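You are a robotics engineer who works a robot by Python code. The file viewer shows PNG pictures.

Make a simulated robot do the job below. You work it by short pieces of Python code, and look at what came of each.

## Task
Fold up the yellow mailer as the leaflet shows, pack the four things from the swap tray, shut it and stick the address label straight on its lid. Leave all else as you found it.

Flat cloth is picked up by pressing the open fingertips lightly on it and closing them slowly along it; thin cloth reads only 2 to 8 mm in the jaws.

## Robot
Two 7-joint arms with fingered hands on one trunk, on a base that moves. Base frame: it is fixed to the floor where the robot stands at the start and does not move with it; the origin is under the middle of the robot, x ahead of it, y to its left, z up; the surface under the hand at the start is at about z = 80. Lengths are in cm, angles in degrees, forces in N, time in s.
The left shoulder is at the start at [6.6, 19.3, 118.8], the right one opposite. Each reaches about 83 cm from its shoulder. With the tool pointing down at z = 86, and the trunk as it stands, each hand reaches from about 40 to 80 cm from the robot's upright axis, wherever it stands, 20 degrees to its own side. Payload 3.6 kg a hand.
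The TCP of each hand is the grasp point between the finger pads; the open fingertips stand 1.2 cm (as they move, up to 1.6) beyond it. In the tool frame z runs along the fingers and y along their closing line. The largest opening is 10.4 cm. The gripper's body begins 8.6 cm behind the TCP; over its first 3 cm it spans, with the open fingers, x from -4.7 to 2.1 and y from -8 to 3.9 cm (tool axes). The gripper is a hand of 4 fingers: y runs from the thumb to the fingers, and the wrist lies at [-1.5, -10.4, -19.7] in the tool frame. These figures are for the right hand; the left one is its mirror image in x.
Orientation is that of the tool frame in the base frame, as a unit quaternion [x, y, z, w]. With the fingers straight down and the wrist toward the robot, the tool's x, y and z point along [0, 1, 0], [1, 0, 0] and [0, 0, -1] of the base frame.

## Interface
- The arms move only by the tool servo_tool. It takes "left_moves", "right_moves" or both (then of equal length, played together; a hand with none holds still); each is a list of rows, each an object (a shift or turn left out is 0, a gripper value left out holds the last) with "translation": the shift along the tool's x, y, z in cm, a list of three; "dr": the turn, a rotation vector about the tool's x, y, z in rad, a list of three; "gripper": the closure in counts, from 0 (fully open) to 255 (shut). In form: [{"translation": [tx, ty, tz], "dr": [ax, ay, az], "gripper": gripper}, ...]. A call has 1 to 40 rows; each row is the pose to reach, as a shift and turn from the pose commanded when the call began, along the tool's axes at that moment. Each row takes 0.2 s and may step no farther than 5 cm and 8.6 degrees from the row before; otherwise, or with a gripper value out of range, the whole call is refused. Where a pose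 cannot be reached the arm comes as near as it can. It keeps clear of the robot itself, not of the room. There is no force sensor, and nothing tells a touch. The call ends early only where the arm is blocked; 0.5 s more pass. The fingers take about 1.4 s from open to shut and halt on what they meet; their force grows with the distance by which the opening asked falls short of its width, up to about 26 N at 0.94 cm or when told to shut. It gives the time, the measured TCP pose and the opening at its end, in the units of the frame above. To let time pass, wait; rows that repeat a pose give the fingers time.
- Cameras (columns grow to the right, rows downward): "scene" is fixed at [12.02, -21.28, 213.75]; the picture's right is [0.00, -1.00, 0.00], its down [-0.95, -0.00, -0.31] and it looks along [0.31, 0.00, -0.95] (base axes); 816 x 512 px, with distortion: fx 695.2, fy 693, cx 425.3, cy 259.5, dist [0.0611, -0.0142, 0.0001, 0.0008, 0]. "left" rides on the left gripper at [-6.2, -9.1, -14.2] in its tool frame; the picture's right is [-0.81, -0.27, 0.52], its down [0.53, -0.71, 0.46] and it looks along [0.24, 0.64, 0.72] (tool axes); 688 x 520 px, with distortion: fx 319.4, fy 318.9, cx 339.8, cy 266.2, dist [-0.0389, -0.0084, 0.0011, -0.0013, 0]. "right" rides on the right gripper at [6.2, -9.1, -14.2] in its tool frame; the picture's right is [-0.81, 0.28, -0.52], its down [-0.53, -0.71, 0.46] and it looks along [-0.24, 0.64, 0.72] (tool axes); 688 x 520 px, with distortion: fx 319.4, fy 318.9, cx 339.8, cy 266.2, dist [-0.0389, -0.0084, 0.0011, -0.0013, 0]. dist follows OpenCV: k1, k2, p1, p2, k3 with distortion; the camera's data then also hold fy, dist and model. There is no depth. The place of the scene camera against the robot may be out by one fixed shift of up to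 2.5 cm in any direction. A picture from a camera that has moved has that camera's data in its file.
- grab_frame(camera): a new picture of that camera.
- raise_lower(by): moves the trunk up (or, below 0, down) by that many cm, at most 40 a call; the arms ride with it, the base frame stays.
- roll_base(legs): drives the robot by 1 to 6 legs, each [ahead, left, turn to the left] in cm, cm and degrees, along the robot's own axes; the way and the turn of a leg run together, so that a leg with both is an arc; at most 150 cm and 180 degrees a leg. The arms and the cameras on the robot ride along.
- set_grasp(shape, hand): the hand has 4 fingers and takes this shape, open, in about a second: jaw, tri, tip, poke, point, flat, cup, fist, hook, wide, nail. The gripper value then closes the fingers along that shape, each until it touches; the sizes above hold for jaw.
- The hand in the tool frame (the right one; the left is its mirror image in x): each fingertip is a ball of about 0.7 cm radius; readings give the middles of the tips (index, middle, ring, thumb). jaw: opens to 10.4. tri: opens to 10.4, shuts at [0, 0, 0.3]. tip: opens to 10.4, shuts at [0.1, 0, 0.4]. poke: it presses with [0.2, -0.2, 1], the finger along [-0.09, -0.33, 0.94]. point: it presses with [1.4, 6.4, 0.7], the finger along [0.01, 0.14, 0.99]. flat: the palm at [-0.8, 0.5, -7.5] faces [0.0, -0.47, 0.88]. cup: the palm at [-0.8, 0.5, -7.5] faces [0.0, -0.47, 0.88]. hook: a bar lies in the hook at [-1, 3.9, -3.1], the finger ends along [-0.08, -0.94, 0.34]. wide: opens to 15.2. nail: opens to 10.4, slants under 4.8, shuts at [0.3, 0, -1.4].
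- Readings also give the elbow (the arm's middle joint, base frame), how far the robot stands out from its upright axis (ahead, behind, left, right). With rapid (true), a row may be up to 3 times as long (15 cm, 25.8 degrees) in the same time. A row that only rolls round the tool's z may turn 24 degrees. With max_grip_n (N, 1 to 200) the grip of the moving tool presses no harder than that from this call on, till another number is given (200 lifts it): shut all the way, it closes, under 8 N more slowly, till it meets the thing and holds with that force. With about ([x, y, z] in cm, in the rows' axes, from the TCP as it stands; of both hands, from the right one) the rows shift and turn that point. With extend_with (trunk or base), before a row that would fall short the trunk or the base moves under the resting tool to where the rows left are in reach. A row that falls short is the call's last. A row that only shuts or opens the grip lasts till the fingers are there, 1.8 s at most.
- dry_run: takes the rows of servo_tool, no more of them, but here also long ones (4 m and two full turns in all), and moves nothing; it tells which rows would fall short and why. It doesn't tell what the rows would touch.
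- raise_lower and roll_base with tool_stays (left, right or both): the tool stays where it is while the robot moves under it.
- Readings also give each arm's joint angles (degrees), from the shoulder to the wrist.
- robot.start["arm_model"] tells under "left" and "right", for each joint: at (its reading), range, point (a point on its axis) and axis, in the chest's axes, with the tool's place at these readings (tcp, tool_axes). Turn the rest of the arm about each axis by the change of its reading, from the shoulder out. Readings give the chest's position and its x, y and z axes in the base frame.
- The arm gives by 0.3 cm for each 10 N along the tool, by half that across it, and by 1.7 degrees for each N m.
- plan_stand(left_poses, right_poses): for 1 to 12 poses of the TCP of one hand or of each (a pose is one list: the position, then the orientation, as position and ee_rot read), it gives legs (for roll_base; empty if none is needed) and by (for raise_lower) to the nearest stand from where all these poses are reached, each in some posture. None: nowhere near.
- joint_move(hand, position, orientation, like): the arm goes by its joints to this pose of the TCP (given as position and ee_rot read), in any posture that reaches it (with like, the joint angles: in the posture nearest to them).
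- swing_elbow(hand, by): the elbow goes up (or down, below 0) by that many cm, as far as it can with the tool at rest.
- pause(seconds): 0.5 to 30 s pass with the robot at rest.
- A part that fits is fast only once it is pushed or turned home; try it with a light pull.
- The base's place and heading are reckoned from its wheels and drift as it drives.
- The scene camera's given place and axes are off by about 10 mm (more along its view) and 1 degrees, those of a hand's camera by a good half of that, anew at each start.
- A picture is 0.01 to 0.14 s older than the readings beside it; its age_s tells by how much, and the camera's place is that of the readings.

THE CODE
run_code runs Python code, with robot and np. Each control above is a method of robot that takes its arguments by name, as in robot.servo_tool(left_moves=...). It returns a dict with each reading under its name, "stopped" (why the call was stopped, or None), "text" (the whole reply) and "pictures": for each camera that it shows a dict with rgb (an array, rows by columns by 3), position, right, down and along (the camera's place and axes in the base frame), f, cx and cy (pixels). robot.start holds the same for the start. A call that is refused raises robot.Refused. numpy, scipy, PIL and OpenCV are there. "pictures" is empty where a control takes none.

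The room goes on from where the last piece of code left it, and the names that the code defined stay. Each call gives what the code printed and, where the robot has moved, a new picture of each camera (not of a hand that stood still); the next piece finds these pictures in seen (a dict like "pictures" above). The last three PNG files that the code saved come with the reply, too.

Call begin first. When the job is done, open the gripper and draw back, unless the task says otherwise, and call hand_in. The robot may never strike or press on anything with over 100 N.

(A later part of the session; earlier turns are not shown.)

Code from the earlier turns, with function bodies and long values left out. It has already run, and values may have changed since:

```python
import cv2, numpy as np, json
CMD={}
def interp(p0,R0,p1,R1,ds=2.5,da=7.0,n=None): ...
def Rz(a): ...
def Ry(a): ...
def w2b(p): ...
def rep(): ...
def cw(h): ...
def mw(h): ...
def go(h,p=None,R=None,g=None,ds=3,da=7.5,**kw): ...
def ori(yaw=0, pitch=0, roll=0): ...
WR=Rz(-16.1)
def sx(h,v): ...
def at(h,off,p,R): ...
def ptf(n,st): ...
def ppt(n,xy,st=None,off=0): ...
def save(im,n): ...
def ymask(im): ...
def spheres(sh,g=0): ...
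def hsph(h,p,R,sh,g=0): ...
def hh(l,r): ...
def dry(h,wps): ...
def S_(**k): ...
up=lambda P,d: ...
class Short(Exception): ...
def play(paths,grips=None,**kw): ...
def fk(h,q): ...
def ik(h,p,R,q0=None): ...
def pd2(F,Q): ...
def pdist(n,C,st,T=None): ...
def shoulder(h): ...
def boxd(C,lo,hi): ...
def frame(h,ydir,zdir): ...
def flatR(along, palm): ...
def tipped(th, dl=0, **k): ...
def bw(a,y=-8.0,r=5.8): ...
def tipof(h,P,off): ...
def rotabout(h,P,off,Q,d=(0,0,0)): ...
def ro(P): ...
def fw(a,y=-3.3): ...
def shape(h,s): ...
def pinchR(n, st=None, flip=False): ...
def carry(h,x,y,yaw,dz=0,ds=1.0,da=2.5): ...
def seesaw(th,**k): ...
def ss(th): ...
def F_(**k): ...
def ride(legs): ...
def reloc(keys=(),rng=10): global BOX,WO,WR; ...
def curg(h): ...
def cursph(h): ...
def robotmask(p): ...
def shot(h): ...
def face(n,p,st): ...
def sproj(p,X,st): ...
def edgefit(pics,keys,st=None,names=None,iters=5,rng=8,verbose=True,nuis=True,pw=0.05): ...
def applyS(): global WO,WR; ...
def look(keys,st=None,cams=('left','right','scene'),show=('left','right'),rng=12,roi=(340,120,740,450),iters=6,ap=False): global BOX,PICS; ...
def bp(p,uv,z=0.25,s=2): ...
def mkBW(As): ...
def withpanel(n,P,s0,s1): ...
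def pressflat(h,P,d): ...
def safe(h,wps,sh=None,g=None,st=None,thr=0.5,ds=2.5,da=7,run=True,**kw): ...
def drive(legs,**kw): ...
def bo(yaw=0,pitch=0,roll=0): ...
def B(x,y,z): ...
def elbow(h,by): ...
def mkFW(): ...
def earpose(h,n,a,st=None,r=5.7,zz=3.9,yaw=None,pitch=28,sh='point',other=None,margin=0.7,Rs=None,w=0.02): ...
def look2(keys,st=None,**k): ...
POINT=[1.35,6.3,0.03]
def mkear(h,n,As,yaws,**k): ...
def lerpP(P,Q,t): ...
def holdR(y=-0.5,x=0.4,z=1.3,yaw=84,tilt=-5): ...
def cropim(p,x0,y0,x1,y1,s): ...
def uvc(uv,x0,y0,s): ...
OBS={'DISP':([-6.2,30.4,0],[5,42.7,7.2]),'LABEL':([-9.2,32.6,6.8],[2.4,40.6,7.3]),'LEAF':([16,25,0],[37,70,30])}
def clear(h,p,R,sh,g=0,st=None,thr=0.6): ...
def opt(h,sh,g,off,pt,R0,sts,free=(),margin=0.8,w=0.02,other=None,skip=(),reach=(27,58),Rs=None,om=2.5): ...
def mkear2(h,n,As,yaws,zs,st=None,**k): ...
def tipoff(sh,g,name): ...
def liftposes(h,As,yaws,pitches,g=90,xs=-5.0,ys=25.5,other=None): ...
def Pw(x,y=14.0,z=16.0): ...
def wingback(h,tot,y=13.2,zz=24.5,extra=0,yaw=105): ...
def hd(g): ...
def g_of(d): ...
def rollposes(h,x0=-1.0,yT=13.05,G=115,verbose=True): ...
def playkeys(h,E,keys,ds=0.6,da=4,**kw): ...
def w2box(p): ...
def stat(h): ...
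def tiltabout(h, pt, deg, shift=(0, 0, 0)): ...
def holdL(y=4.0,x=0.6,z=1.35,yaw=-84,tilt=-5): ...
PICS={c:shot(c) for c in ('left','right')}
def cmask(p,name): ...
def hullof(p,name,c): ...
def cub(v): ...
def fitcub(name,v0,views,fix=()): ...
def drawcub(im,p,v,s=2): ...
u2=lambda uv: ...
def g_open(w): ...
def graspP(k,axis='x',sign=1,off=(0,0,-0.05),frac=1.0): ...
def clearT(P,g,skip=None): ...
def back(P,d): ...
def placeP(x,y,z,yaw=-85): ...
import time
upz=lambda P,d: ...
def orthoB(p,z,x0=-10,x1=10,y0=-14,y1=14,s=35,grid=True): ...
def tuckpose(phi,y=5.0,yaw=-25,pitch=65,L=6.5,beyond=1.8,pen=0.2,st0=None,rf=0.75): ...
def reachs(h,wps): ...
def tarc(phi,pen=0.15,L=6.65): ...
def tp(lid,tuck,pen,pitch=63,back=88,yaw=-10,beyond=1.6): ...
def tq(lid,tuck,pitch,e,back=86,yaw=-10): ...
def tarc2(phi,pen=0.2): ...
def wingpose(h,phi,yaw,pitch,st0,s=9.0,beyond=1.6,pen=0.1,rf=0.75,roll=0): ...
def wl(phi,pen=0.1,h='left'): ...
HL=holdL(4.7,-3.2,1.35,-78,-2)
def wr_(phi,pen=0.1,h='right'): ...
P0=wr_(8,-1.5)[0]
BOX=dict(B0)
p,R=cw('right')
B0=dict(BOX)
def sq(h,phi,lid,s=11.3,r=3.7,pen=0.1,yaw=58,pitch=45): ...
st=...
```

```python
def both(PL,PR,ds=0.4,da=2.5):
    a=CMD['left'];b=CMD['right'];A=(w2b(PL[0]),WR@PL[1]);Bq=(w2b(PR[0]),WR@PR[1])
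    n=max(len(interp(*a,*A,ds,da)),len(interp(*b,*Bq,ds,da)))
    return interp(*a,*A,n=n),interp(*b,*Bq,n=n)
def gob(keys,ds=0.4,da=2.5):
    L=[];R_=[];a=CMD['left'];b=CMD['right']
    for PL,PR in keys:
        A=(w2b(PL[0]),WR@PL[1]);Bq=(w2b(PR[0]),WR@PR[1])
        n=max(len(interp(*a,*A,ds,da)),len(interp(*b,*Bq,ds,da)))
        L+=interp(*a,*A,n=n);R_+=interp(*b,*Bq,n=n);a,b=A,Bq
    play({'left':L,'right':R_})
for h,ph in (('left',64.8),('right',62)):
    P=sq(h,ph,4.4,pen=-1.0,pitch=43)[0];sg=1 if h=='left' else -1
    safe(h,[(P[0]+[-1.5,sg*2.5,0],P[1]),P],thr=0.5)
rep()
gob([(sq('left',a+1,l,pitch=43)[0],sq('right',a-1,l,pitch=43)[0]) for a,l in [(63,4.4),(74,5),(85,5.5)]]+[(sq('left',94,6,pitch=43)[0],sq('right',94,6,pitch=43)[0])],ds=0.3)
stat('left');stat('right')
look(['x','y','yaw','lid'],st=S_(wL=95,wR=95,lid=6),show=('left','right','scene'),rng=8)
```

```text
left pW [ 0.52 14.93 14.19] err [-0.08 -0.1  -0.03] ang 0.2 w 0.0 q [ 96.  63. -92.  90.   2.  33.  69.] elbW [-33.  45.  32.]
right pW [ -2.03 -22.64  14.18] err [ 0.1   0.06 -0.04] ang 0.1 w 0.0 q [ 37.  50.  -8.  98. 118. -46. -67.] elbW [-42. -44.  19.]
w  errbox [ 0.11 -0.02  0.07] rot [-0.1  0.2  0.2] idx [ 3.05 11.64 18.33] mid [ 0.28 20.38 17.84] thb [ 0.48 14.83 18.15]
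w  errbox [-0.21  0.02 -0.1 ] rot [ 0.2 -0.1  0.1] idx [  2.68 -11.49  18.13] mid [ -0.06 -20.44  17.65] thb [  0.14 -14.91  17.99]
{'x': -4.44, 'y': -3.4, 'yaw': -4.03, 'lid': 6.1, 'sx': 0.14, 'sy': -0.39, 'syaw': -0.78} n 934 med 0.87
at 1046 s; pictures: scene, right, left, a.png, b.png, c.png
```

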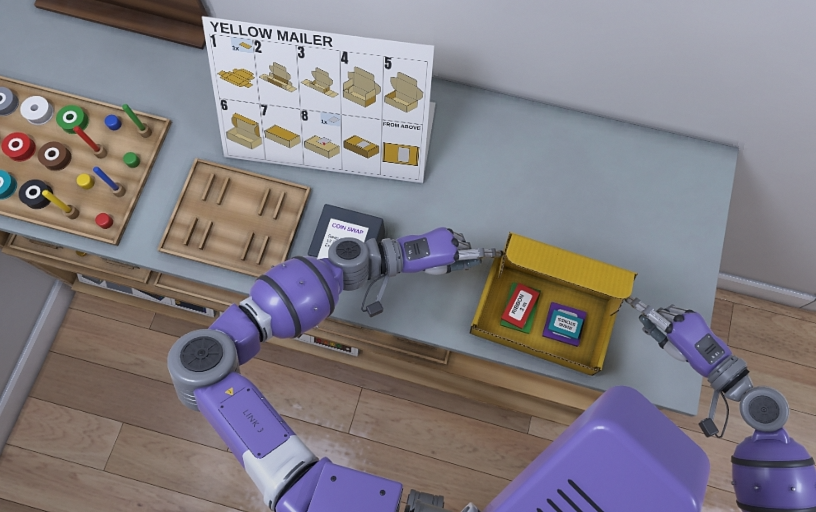

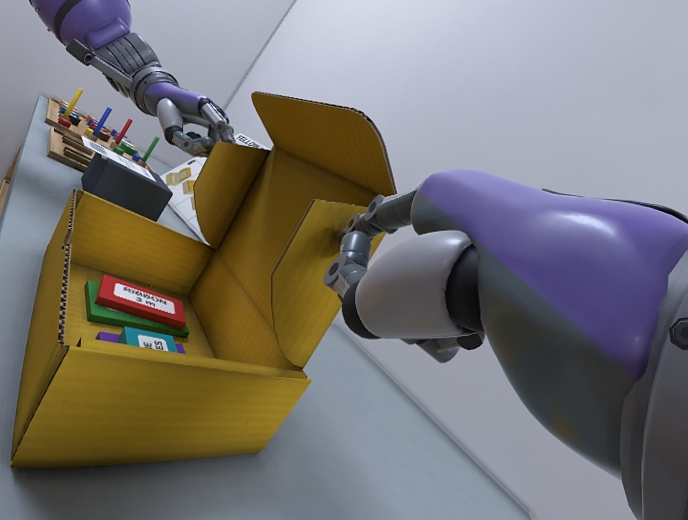

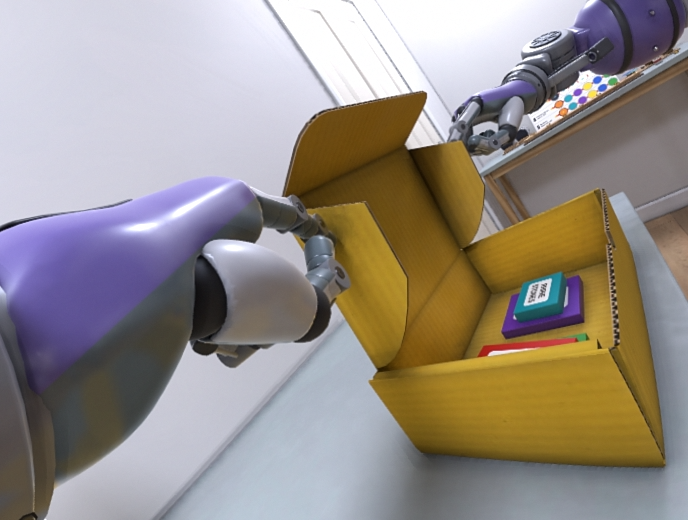

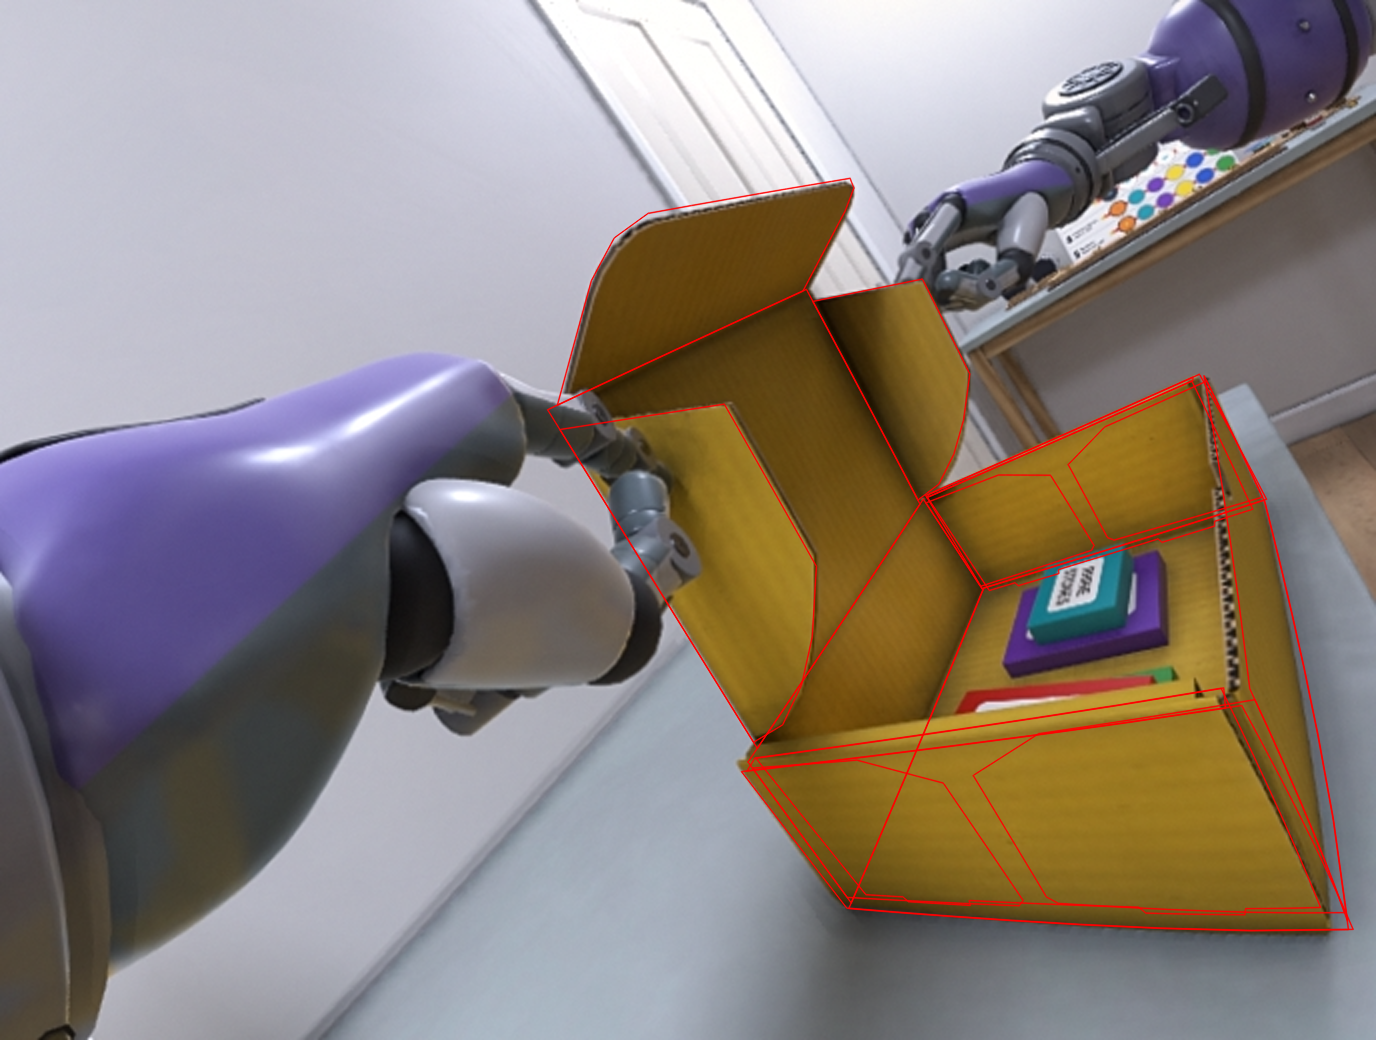

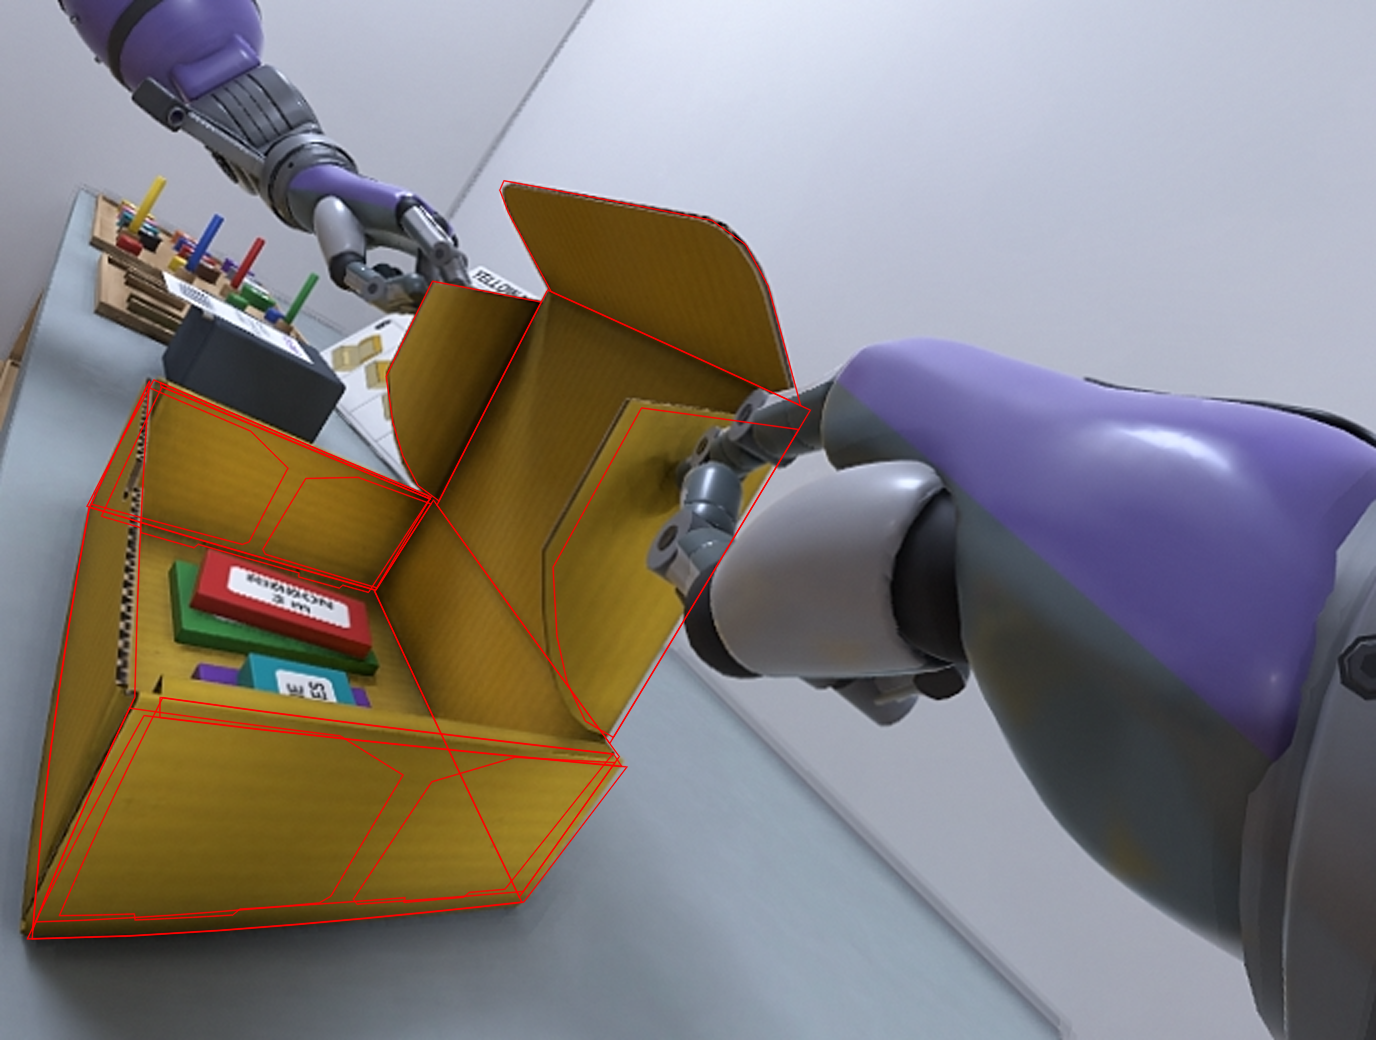

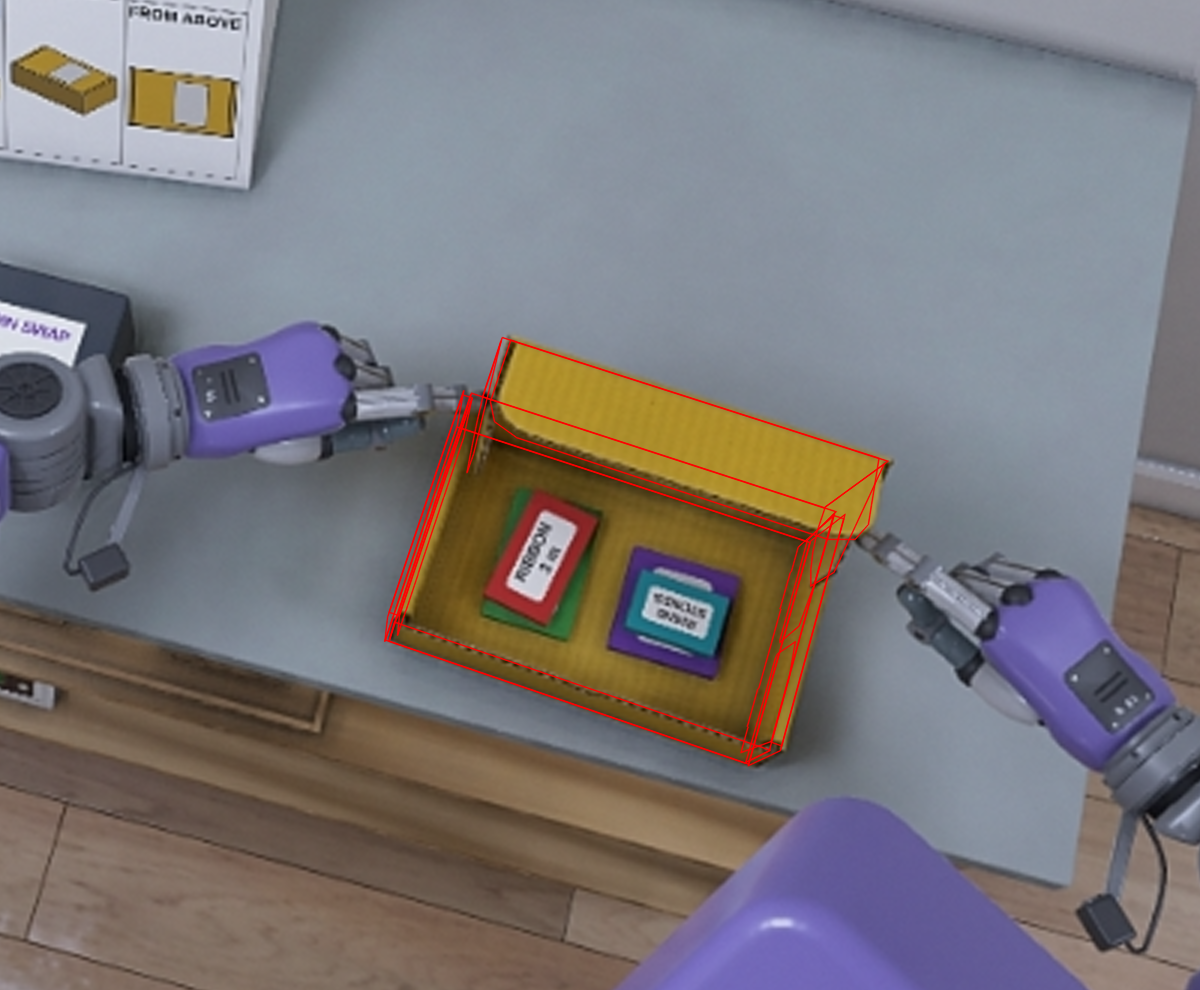

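```python
BOX.update(x=-4.35,y=-3.53,yaw=-4.6,lid=6.3,wL=96,wR=97,sx=0,sy=0,syaw=0);B0=dict(BOX)
TIP0={h:cw(h)[0]+cw(h)[1]@sx(h,POINT) for h in('left','right')};RO={h:cw(h)[1] for h in TIP0}
Rl,tl=ptf('lid',BOX);LOC={h:(TIP0[h]-tl)@Rl for h in TIP0};print({h:LOC[h]-[14.9,0,0] for h in LOC})
def sw(h,lid,out=0):
    R,t=ptf('lid',S_(lid=lid));sg=1 if h=='left' else -1
    return at(h,POINT,R@(LOC[h]+[0,sg*out,0])+t,RO[h])
gob([(sw('left',l),sw('right',l)) for l in (10,14,18,22)],ds=0.35);stat('left');stat('right')
gob([(sw('left',l),sw('right',l)) for l in (26,30,35)],ds=0.35);stat('left');stat('right')
look(['x','y','yaw','lid'],st=S_(lid=34),show=('left','right','scene'),rng=10)
```

```text
{'left': array([11.28, 11.57,  3.32]), 'right': array([ 11.28, -11.45,   3.3 ])}
w  errbox [-0.05 -0.03 -0.21] rot [-0.   0.1  0.2] idx [ 0.46 11.47 16.49] mid [-2.31 20.43 15.96] thb [-2.1  14.89 16.27]
w  errbox [-0.11 -0.16 -0.09] rot [ 0.1 -0.2  0. ] idx [  0.3  -11.62  16.46] mid [ -2.36 -20.55  16.07] thb [ -2.16 -15.01  16.41]
w  errbox [ 0.11 -0.08 -0.06] rot [0.3 0.  0.1] idx [-1.31 11.39 14.76] mid [-4.07 20.36 14.28] thb [-3.86 14.81 14.56]
w  errbox [-0.01 -0.11 -0.13] rot [ 0.1 -0.1 -0. ] idx [ -1.44 -11.65  14.72] mid [ -4.17 -20.5   14.19] thb [ -3.96 -14.96  14.52]
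{'x': -5.03, 'y': -3.7, 'yaw': -4.22, 'lid': 39.11, 'sx': 0.12, 'sy': 0.13, 'syaw': -0.39} n 588 med 0.98
at 1051 s; pictures: scene, right, left, a.png, b.png, c.png
```

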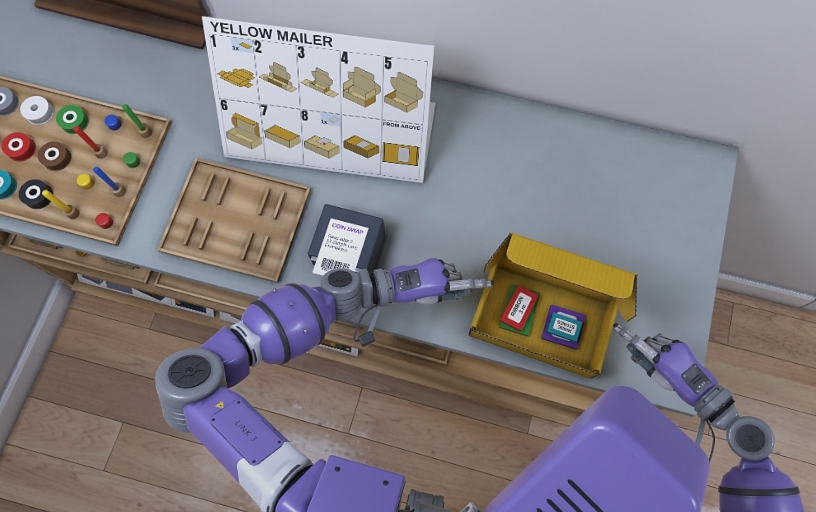

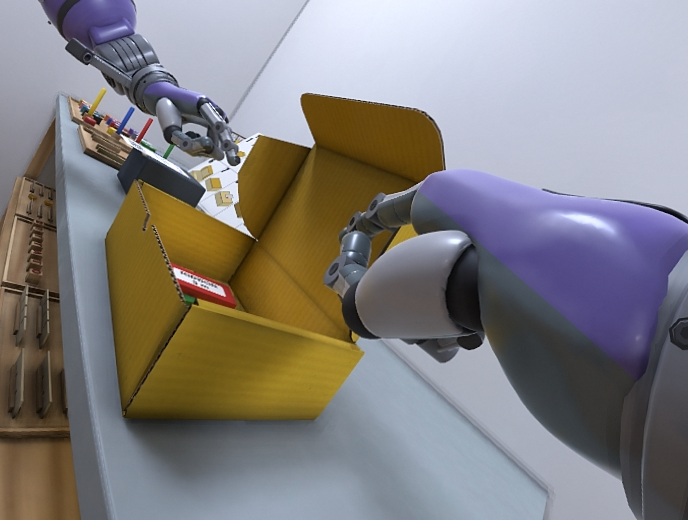

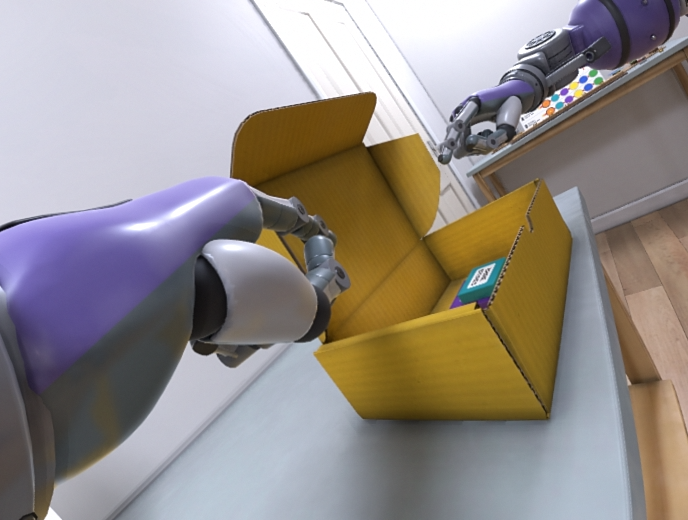

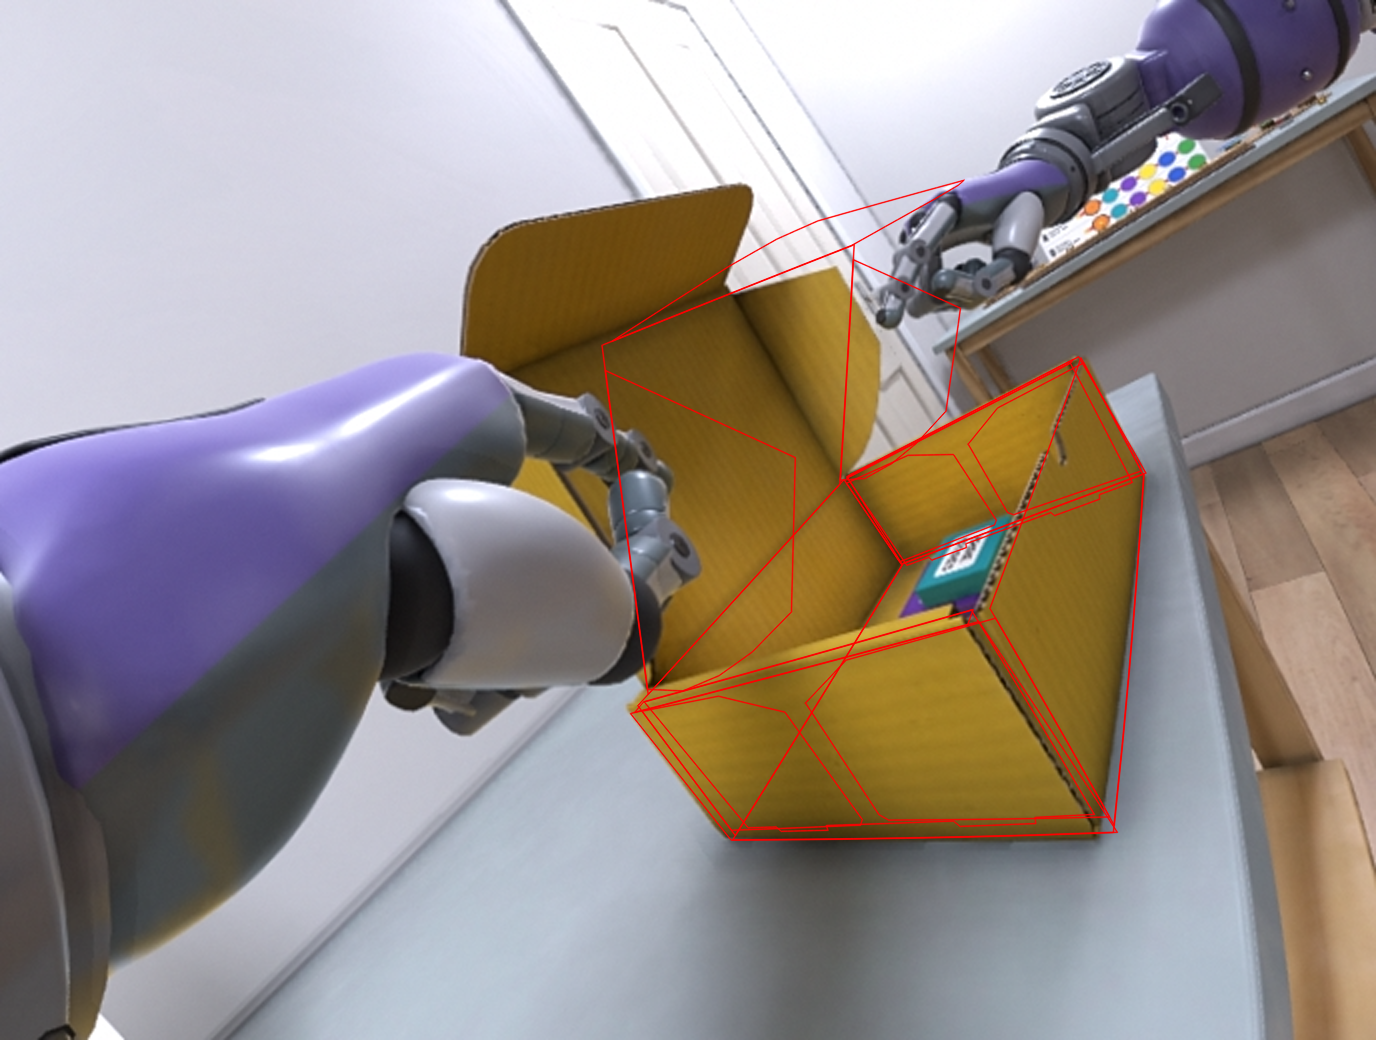

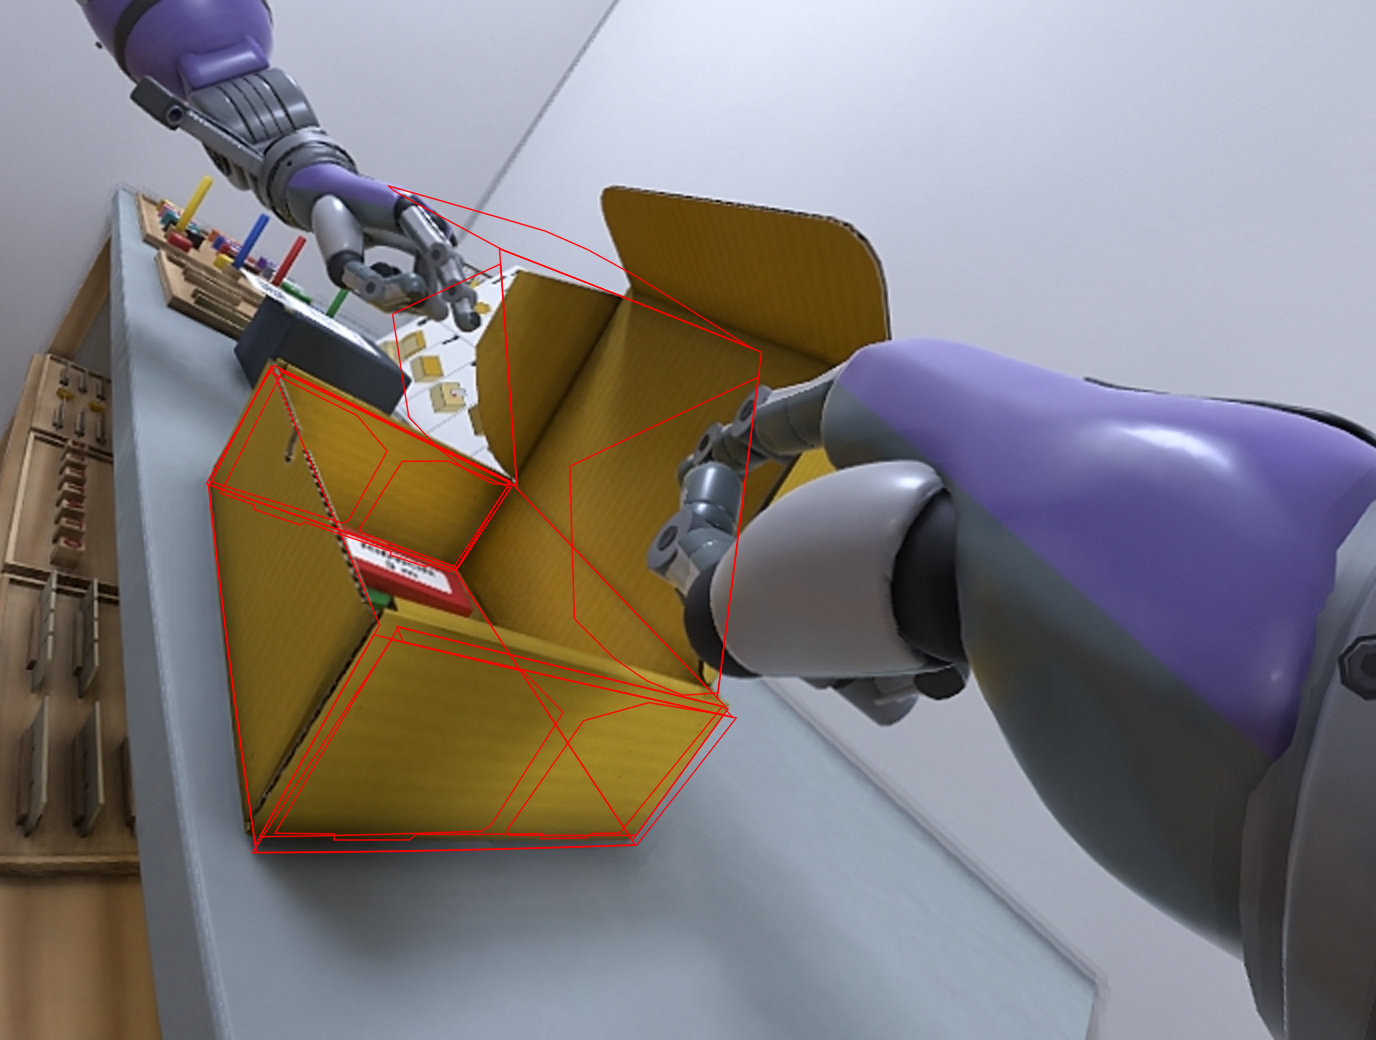

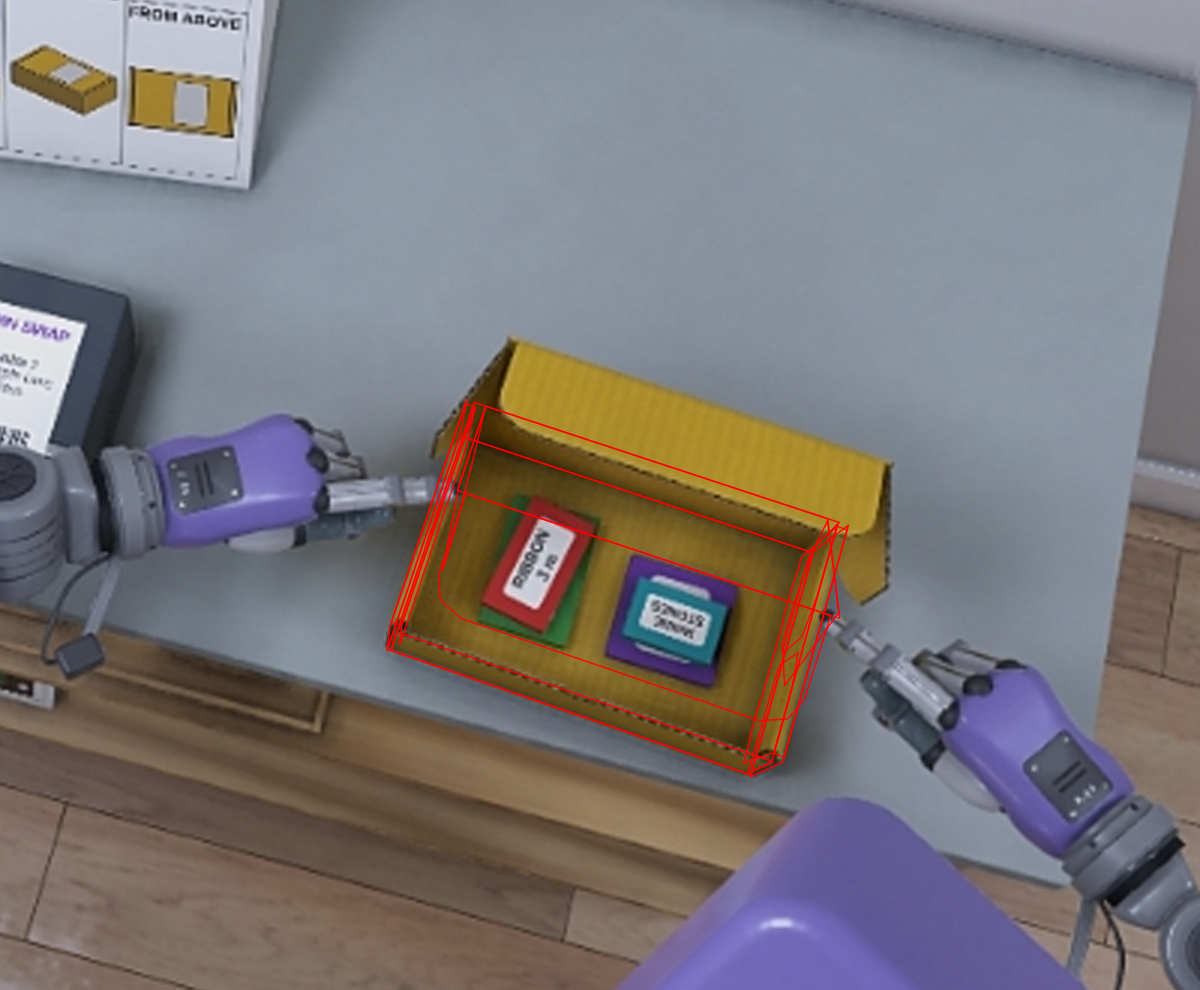

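```python
PRE=PICS
BOX=dict(B0);BOX.update(x=-5.0,lid=5,wL=66,wR=66)
pl,Rl_=cw('left');pr,Rr_=cw('right')
gob([((pl+[-2,4,1],Rl_),(pr+[-2.5,-4,1],Rr_))],ds=1)
look(['x','y','yaw','lid','wL','wR','tuck'],show=('left','right','scene'),rng=12)
```

```text
{'x': -4.96, 'y': -3.45, 'yaw': -4.71, 'lid': 4.23, 'wL': 71.48, 'wR': 70.2, 'tuck': 63.72, 'sx': 0.04, 'sy': -0.16, 'syaw': -0.09} n 1020 med 0.74
at 1053 s; pictures: scene, right, left, a.png, b.png, c.png
```

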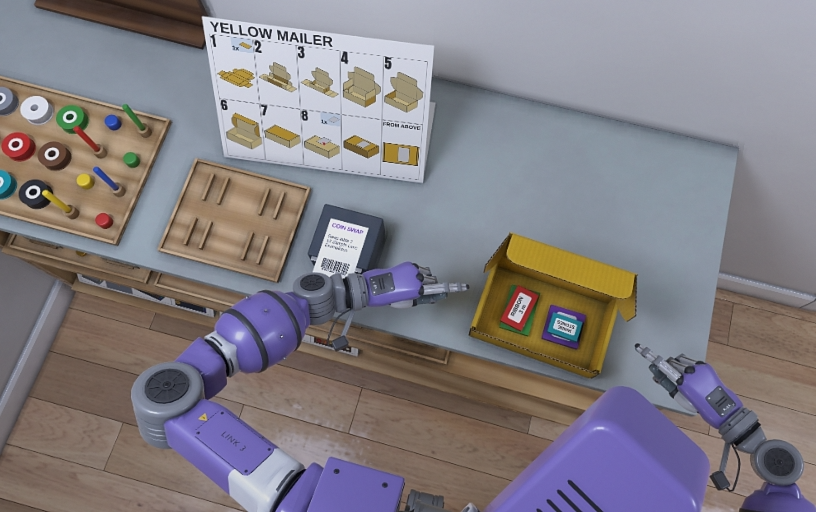

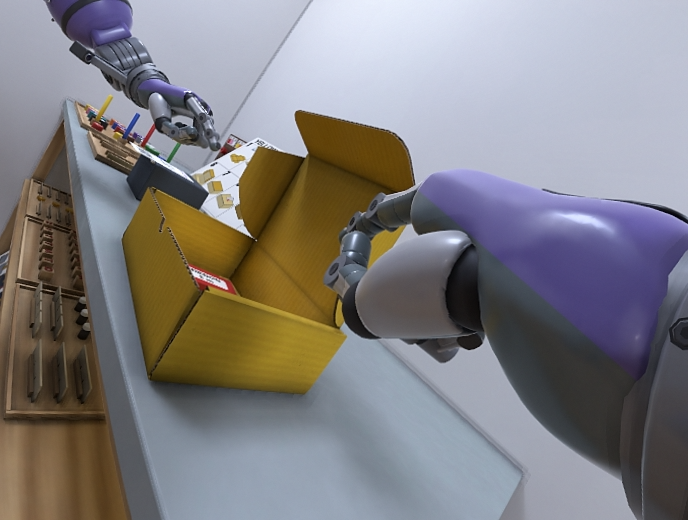

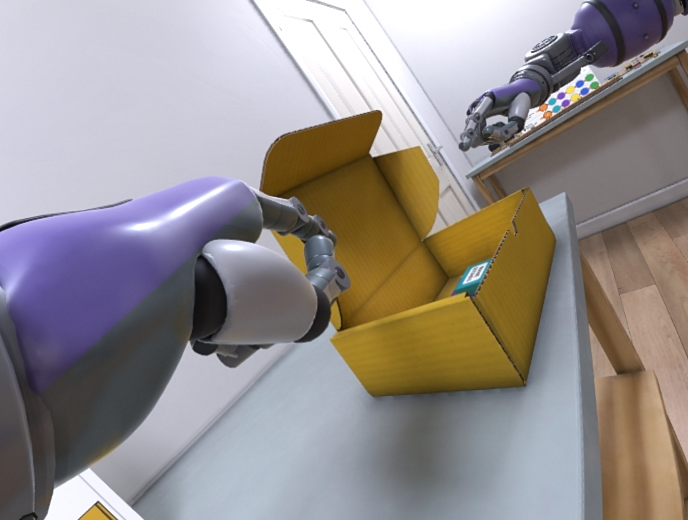

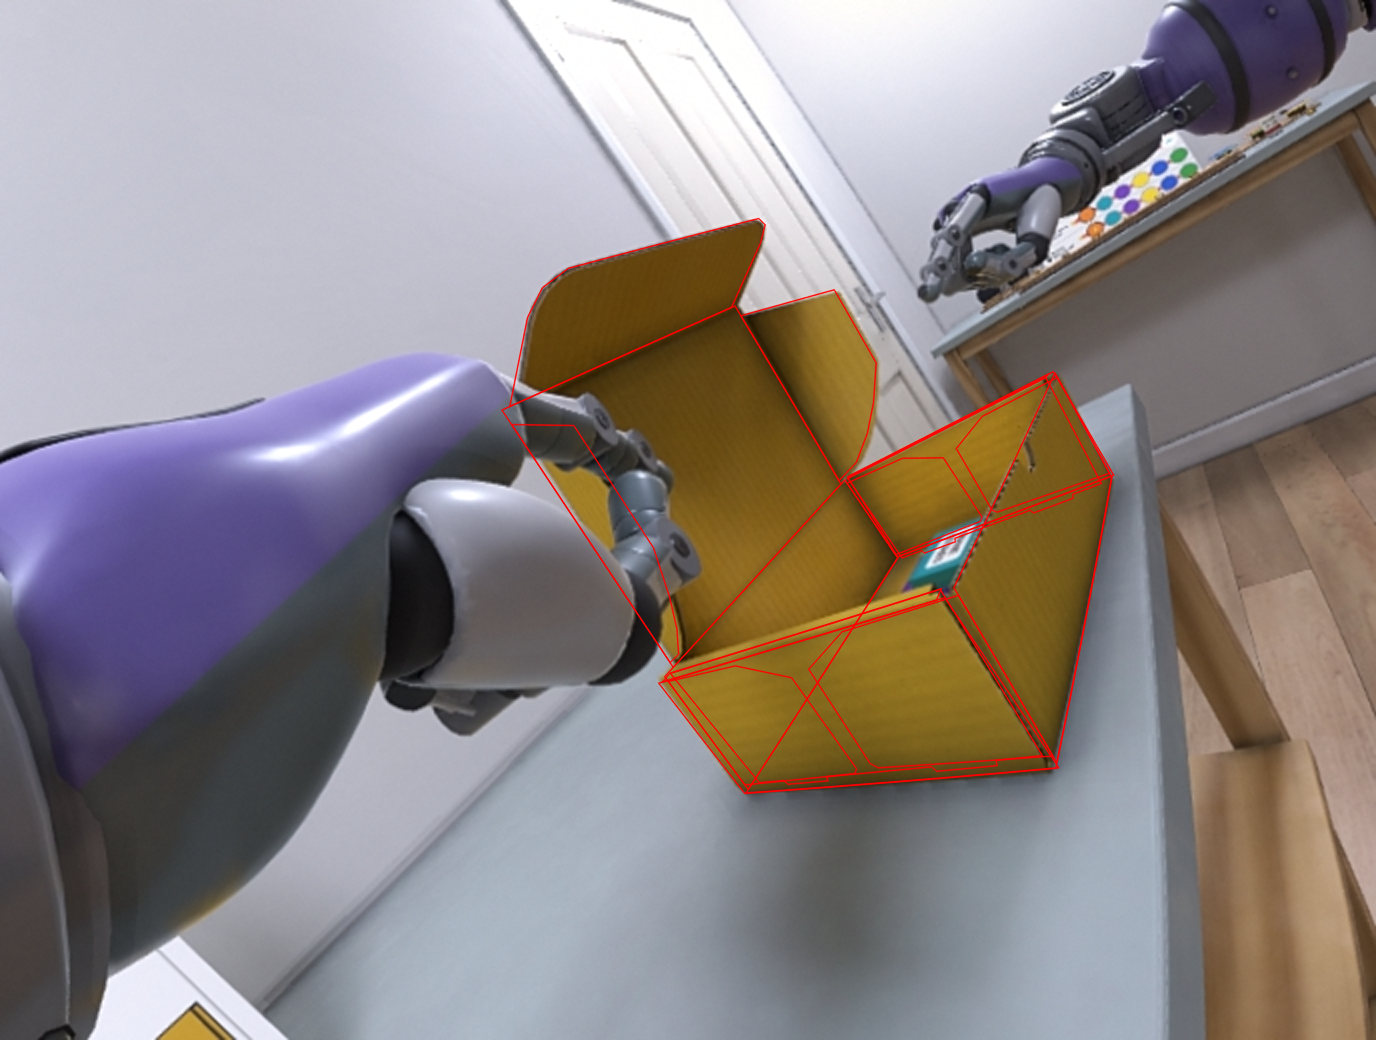

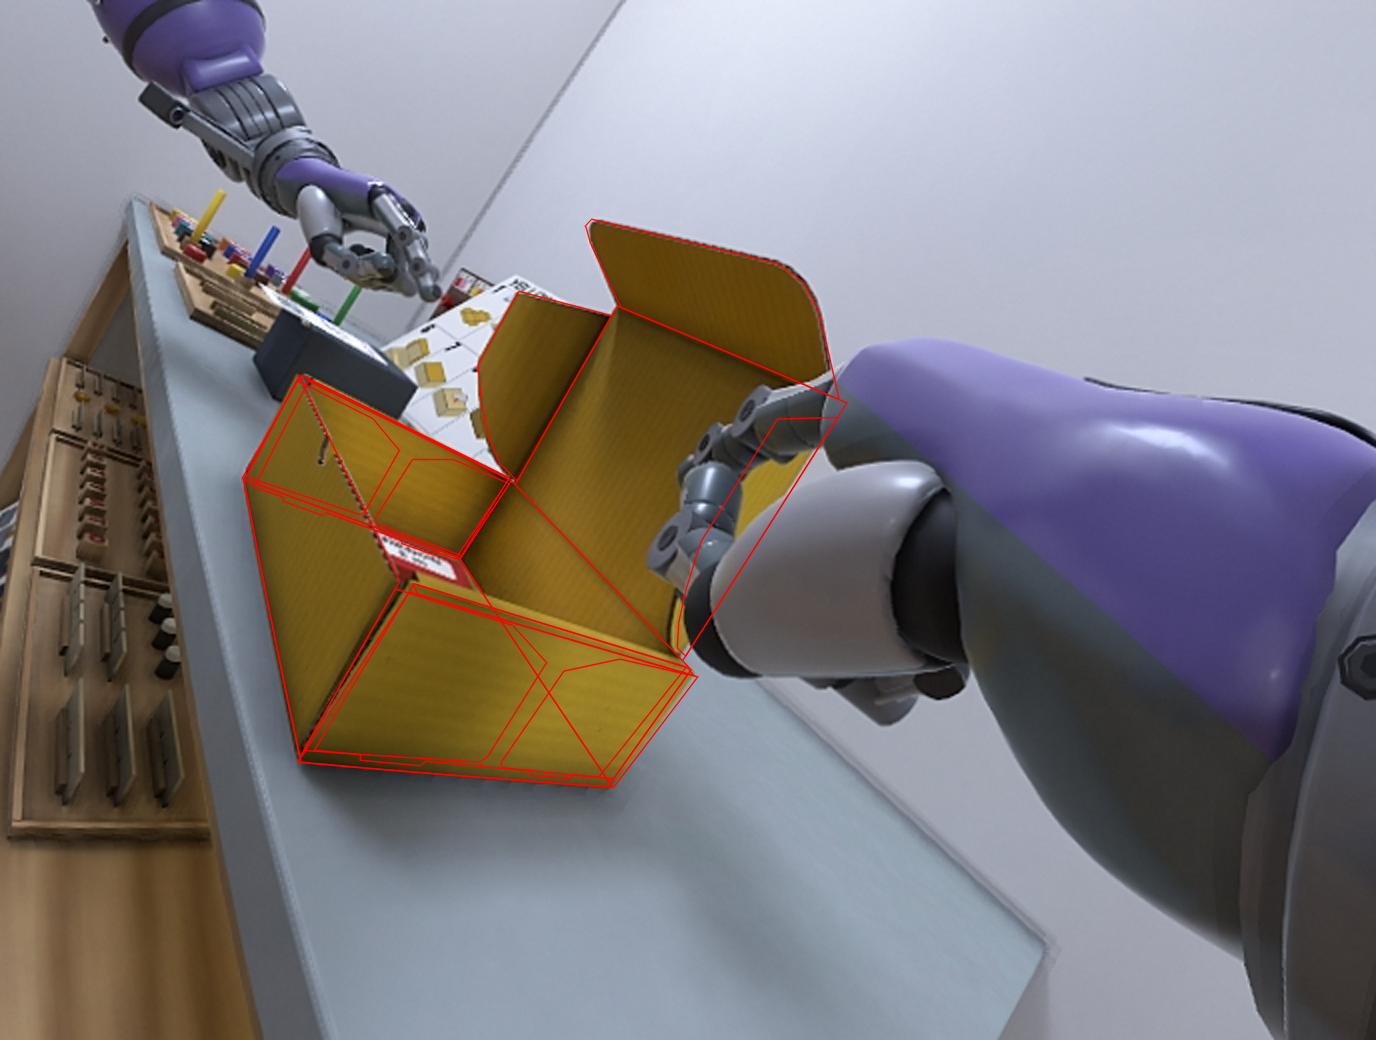

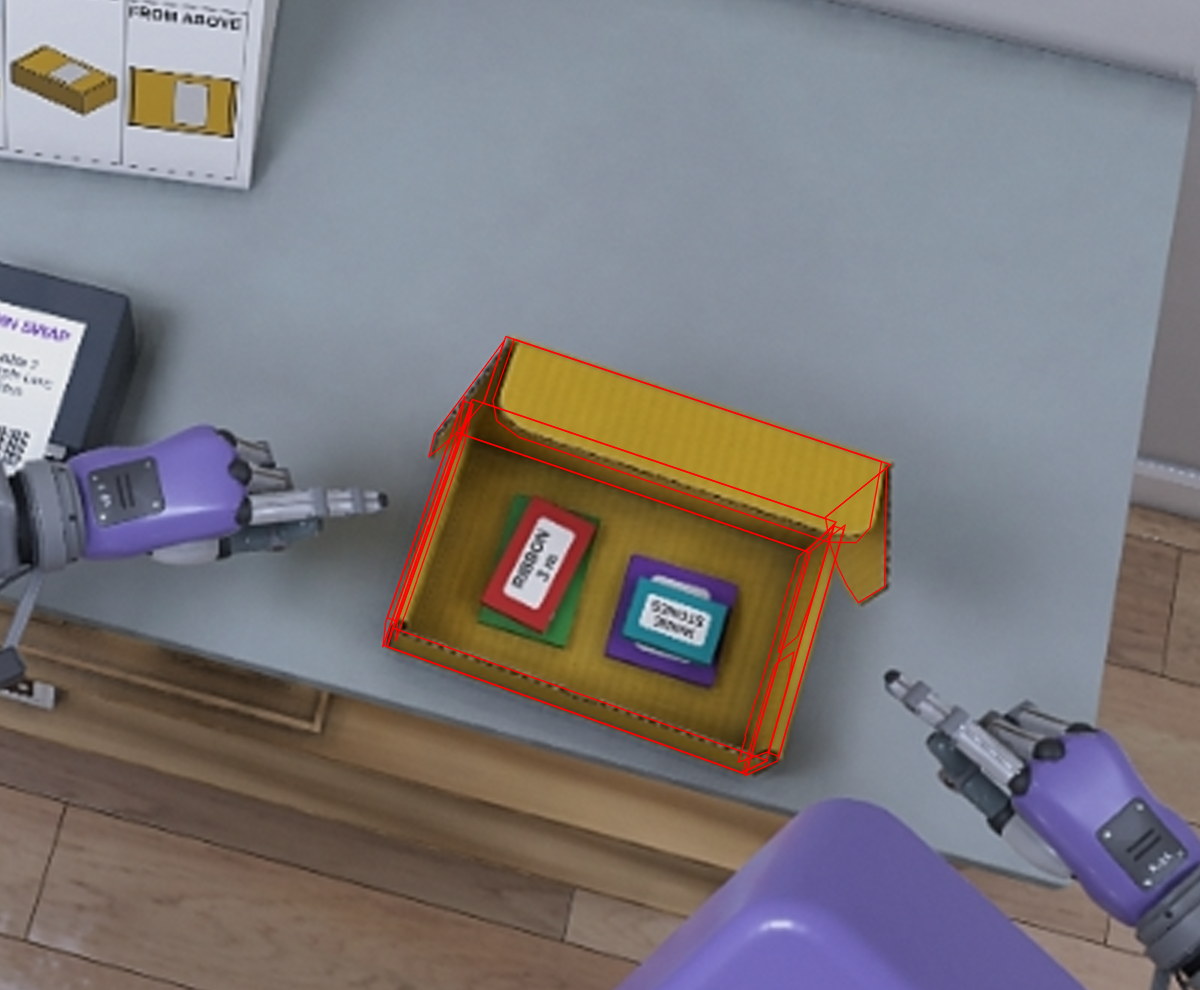

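```python
BOX.update(x=-4.96,y=-3.52,yaw=-4.7,lid=4.3,wL=71,wR=70,tuck=63,sx=0,sy=0,syaw=0);B0=dict(BOX)
print(robot.start['arm_model']['right']['range'])
def corner(h,R,g,lid,phi,si=12.8,gap=0.0,pen=0.0):
    sg=1 if h=='left' else -1;k='wL' if h=='left' else 'wR'
    st=S_(lid=lid,wL=phi,wR=phi)
    I=sx(h,tipoff('jaw',g,'idxT'));T=sx(h,tipoff('jaw',g,'thbT'))
    Rl,tl=ptf('lid',st);Rw,tw=ptf(k,st)
    p0=Rl@[14.9+si,0,-0.82-gap]+tl-R@I
    d=((p0+R@T-tw)@Rw)[2];u=(-(0.82-pen)-d)/(Rl[:,1]@Rw[:,2])
    p=p0+u*Rl[:,1]
    tw_=(p+R@T-tw)@Rw
    return (p,R),st,dict(inb=11.05-sg*u,ts=tw_[0]-14.9,tr=sg*tw_[1]-11.05)
def score(h,yaw,pitch,roll,g,kk,si,verbose=False):
    sg=1 if h=='left' else -1;out=[]
    for lid,phi in((4.3,70),(5,95),(25,95),(50,92)):
        R=Rz(BOX['yaw'])@Ry(-kk*(lid-5))@ori(-sg*yaw,pitch,sg*roll)
        P,st,i=corner(h,R,g,lid,phi,si)
        n,C,r=hsph(h,*P,'jaw',g);n=np.array(n)
        d=np.min([pdist(k,C,st) for k in('lid','tuck','wL','wR','spL','spR','sideL','sideR','back','front')],0)-r
        dI=np.linalg.norm(C-C[n=='idxT'],axis=1);dT=np.linalg.norm(C-C[n=='thbT'],axis=1)
        near=np.minimum(dI,dT);m=near>1.3
        cl=(d/np.minimum(1,near/4+1e-6))[m].min()
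        ob=(np.min([boxd(C,*o) for o in OBS.values()]+[boxd(C,[-15.1,-35.3,-100],[100,200,0])],0)-r).min()
        edge=14.2-0.333*i['tr']-i['ts']
        mg=[cl/0.7,ob/3]
        if phi>80: mg+=[(i['inb']-0.3)/1.0,(i['tr']-2.4)/1.0,(6.3-i['tr'])/1.5,edge/1.3,(i['ts']-6.5)/1.5]
        else: mg+=[(6.3-i['tr'])/1.2,edge/1.0]
        out.append(min(mg))
        if verbose: print(lid,phi,{k:round(v,1) for k,v in i.items()},'cl',round(cl,1),n[m][np.argmin((d/np.minimum(1,near/4+1e-6))[m])],'ob',round(ob,1),'wrist',np.round(C[n=='wrist'][0]))
    return min(out)
res=[]
import itertools
t0=time.time()
for yaw,pitch,roll in itertools.product((0,15,30,45),(0,15,30),(0,25,50,75)):
    for g,kk in ((135,0.5),(135,0),(110,0.5)):
        res.append((round(score('right',yaw,pitch,-roll,g,kk,12.8),2),yaw,pitch,-roll,g,kk))
        res.append((round(score('right',yaw,pitch,roll,g,kk,12.8),2),yaw,pitch,roll,g,kk))
res=sorted(set(res),reverse=True);print(time.time()-t0)
for r_ in res[:25]: print(r_)
```

```text
[[-66.0, 170.0], [-23.0, 147.0], [-147.0, 147.0], [2.0, 144.0], [-164.0, 164.0], [-115.0, 115.0], [-172.0, 172.0]]
8.73465895652771
(np.float64(0.52), 45, 30, -25, 135, 0.5)
(np.float64(0.34), 45, 30, -25, 110, 0.5)
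(np.float64(0.12), 30, 30, -25, 135, 0.5)
(np.float64(0.08), 30, 30, 0, 135, 0.5)
(np.float64(0.05), 45, 30, 0, 135, 0.5)
(np.float64(-0.01), 45, 15, 0, 135, 0.5)
(np.float64(-0.12), 30, 30, -25, 110, 0.5)
(np.float64(-0.25), 45, 15, -25, 135, 0.5)
(np.float64(-0.26), 15, 30, -25, 135, 0.5)
(np.float64(-0.27), 45, 15, 0, 110, 0.5)
(np.float64(-0.31), 45, 30, 0, 135, 0)
(np.float64(-0.32), 45, 30, -50, 135, 0.5)
(np.float64(-0.35), 15, 30, -25, 110, 0.5)
(np.float64(-0.36), 45, 30, 0, 110, 0.5)
(np.float64(-0.39), 0, 30, 0, 110, 0.5)
(np.float64(-0.41), 15, 30, 0, 110, 0.5)
(np.float64(-0.42), 30, 30, 0, 110, 0.5)
(np.float64(-0.56), 45, 15, -25, 110, 0.5)
(np.float64(-0.58), 30, 30, -50, 135, 0.5)
(np.float64(-0.64), 30, 15, 0, 135, 0.5)
(np.float64(-0.65), 45, 30, -50, 110, 0.5)
(np.float64(-0.65), 45, 15, -50, 135, 0.5)
(np.float64(-0.72), 15, 30, 0, 135, 0.5)
(np.float64(-0.78), 30, 15, -25, 135, 0.5)
(np.float64(-0.82), 45, 0, -50, 135, 0.5)
at 1053 s; pictures: none, as the robot has not moved
```

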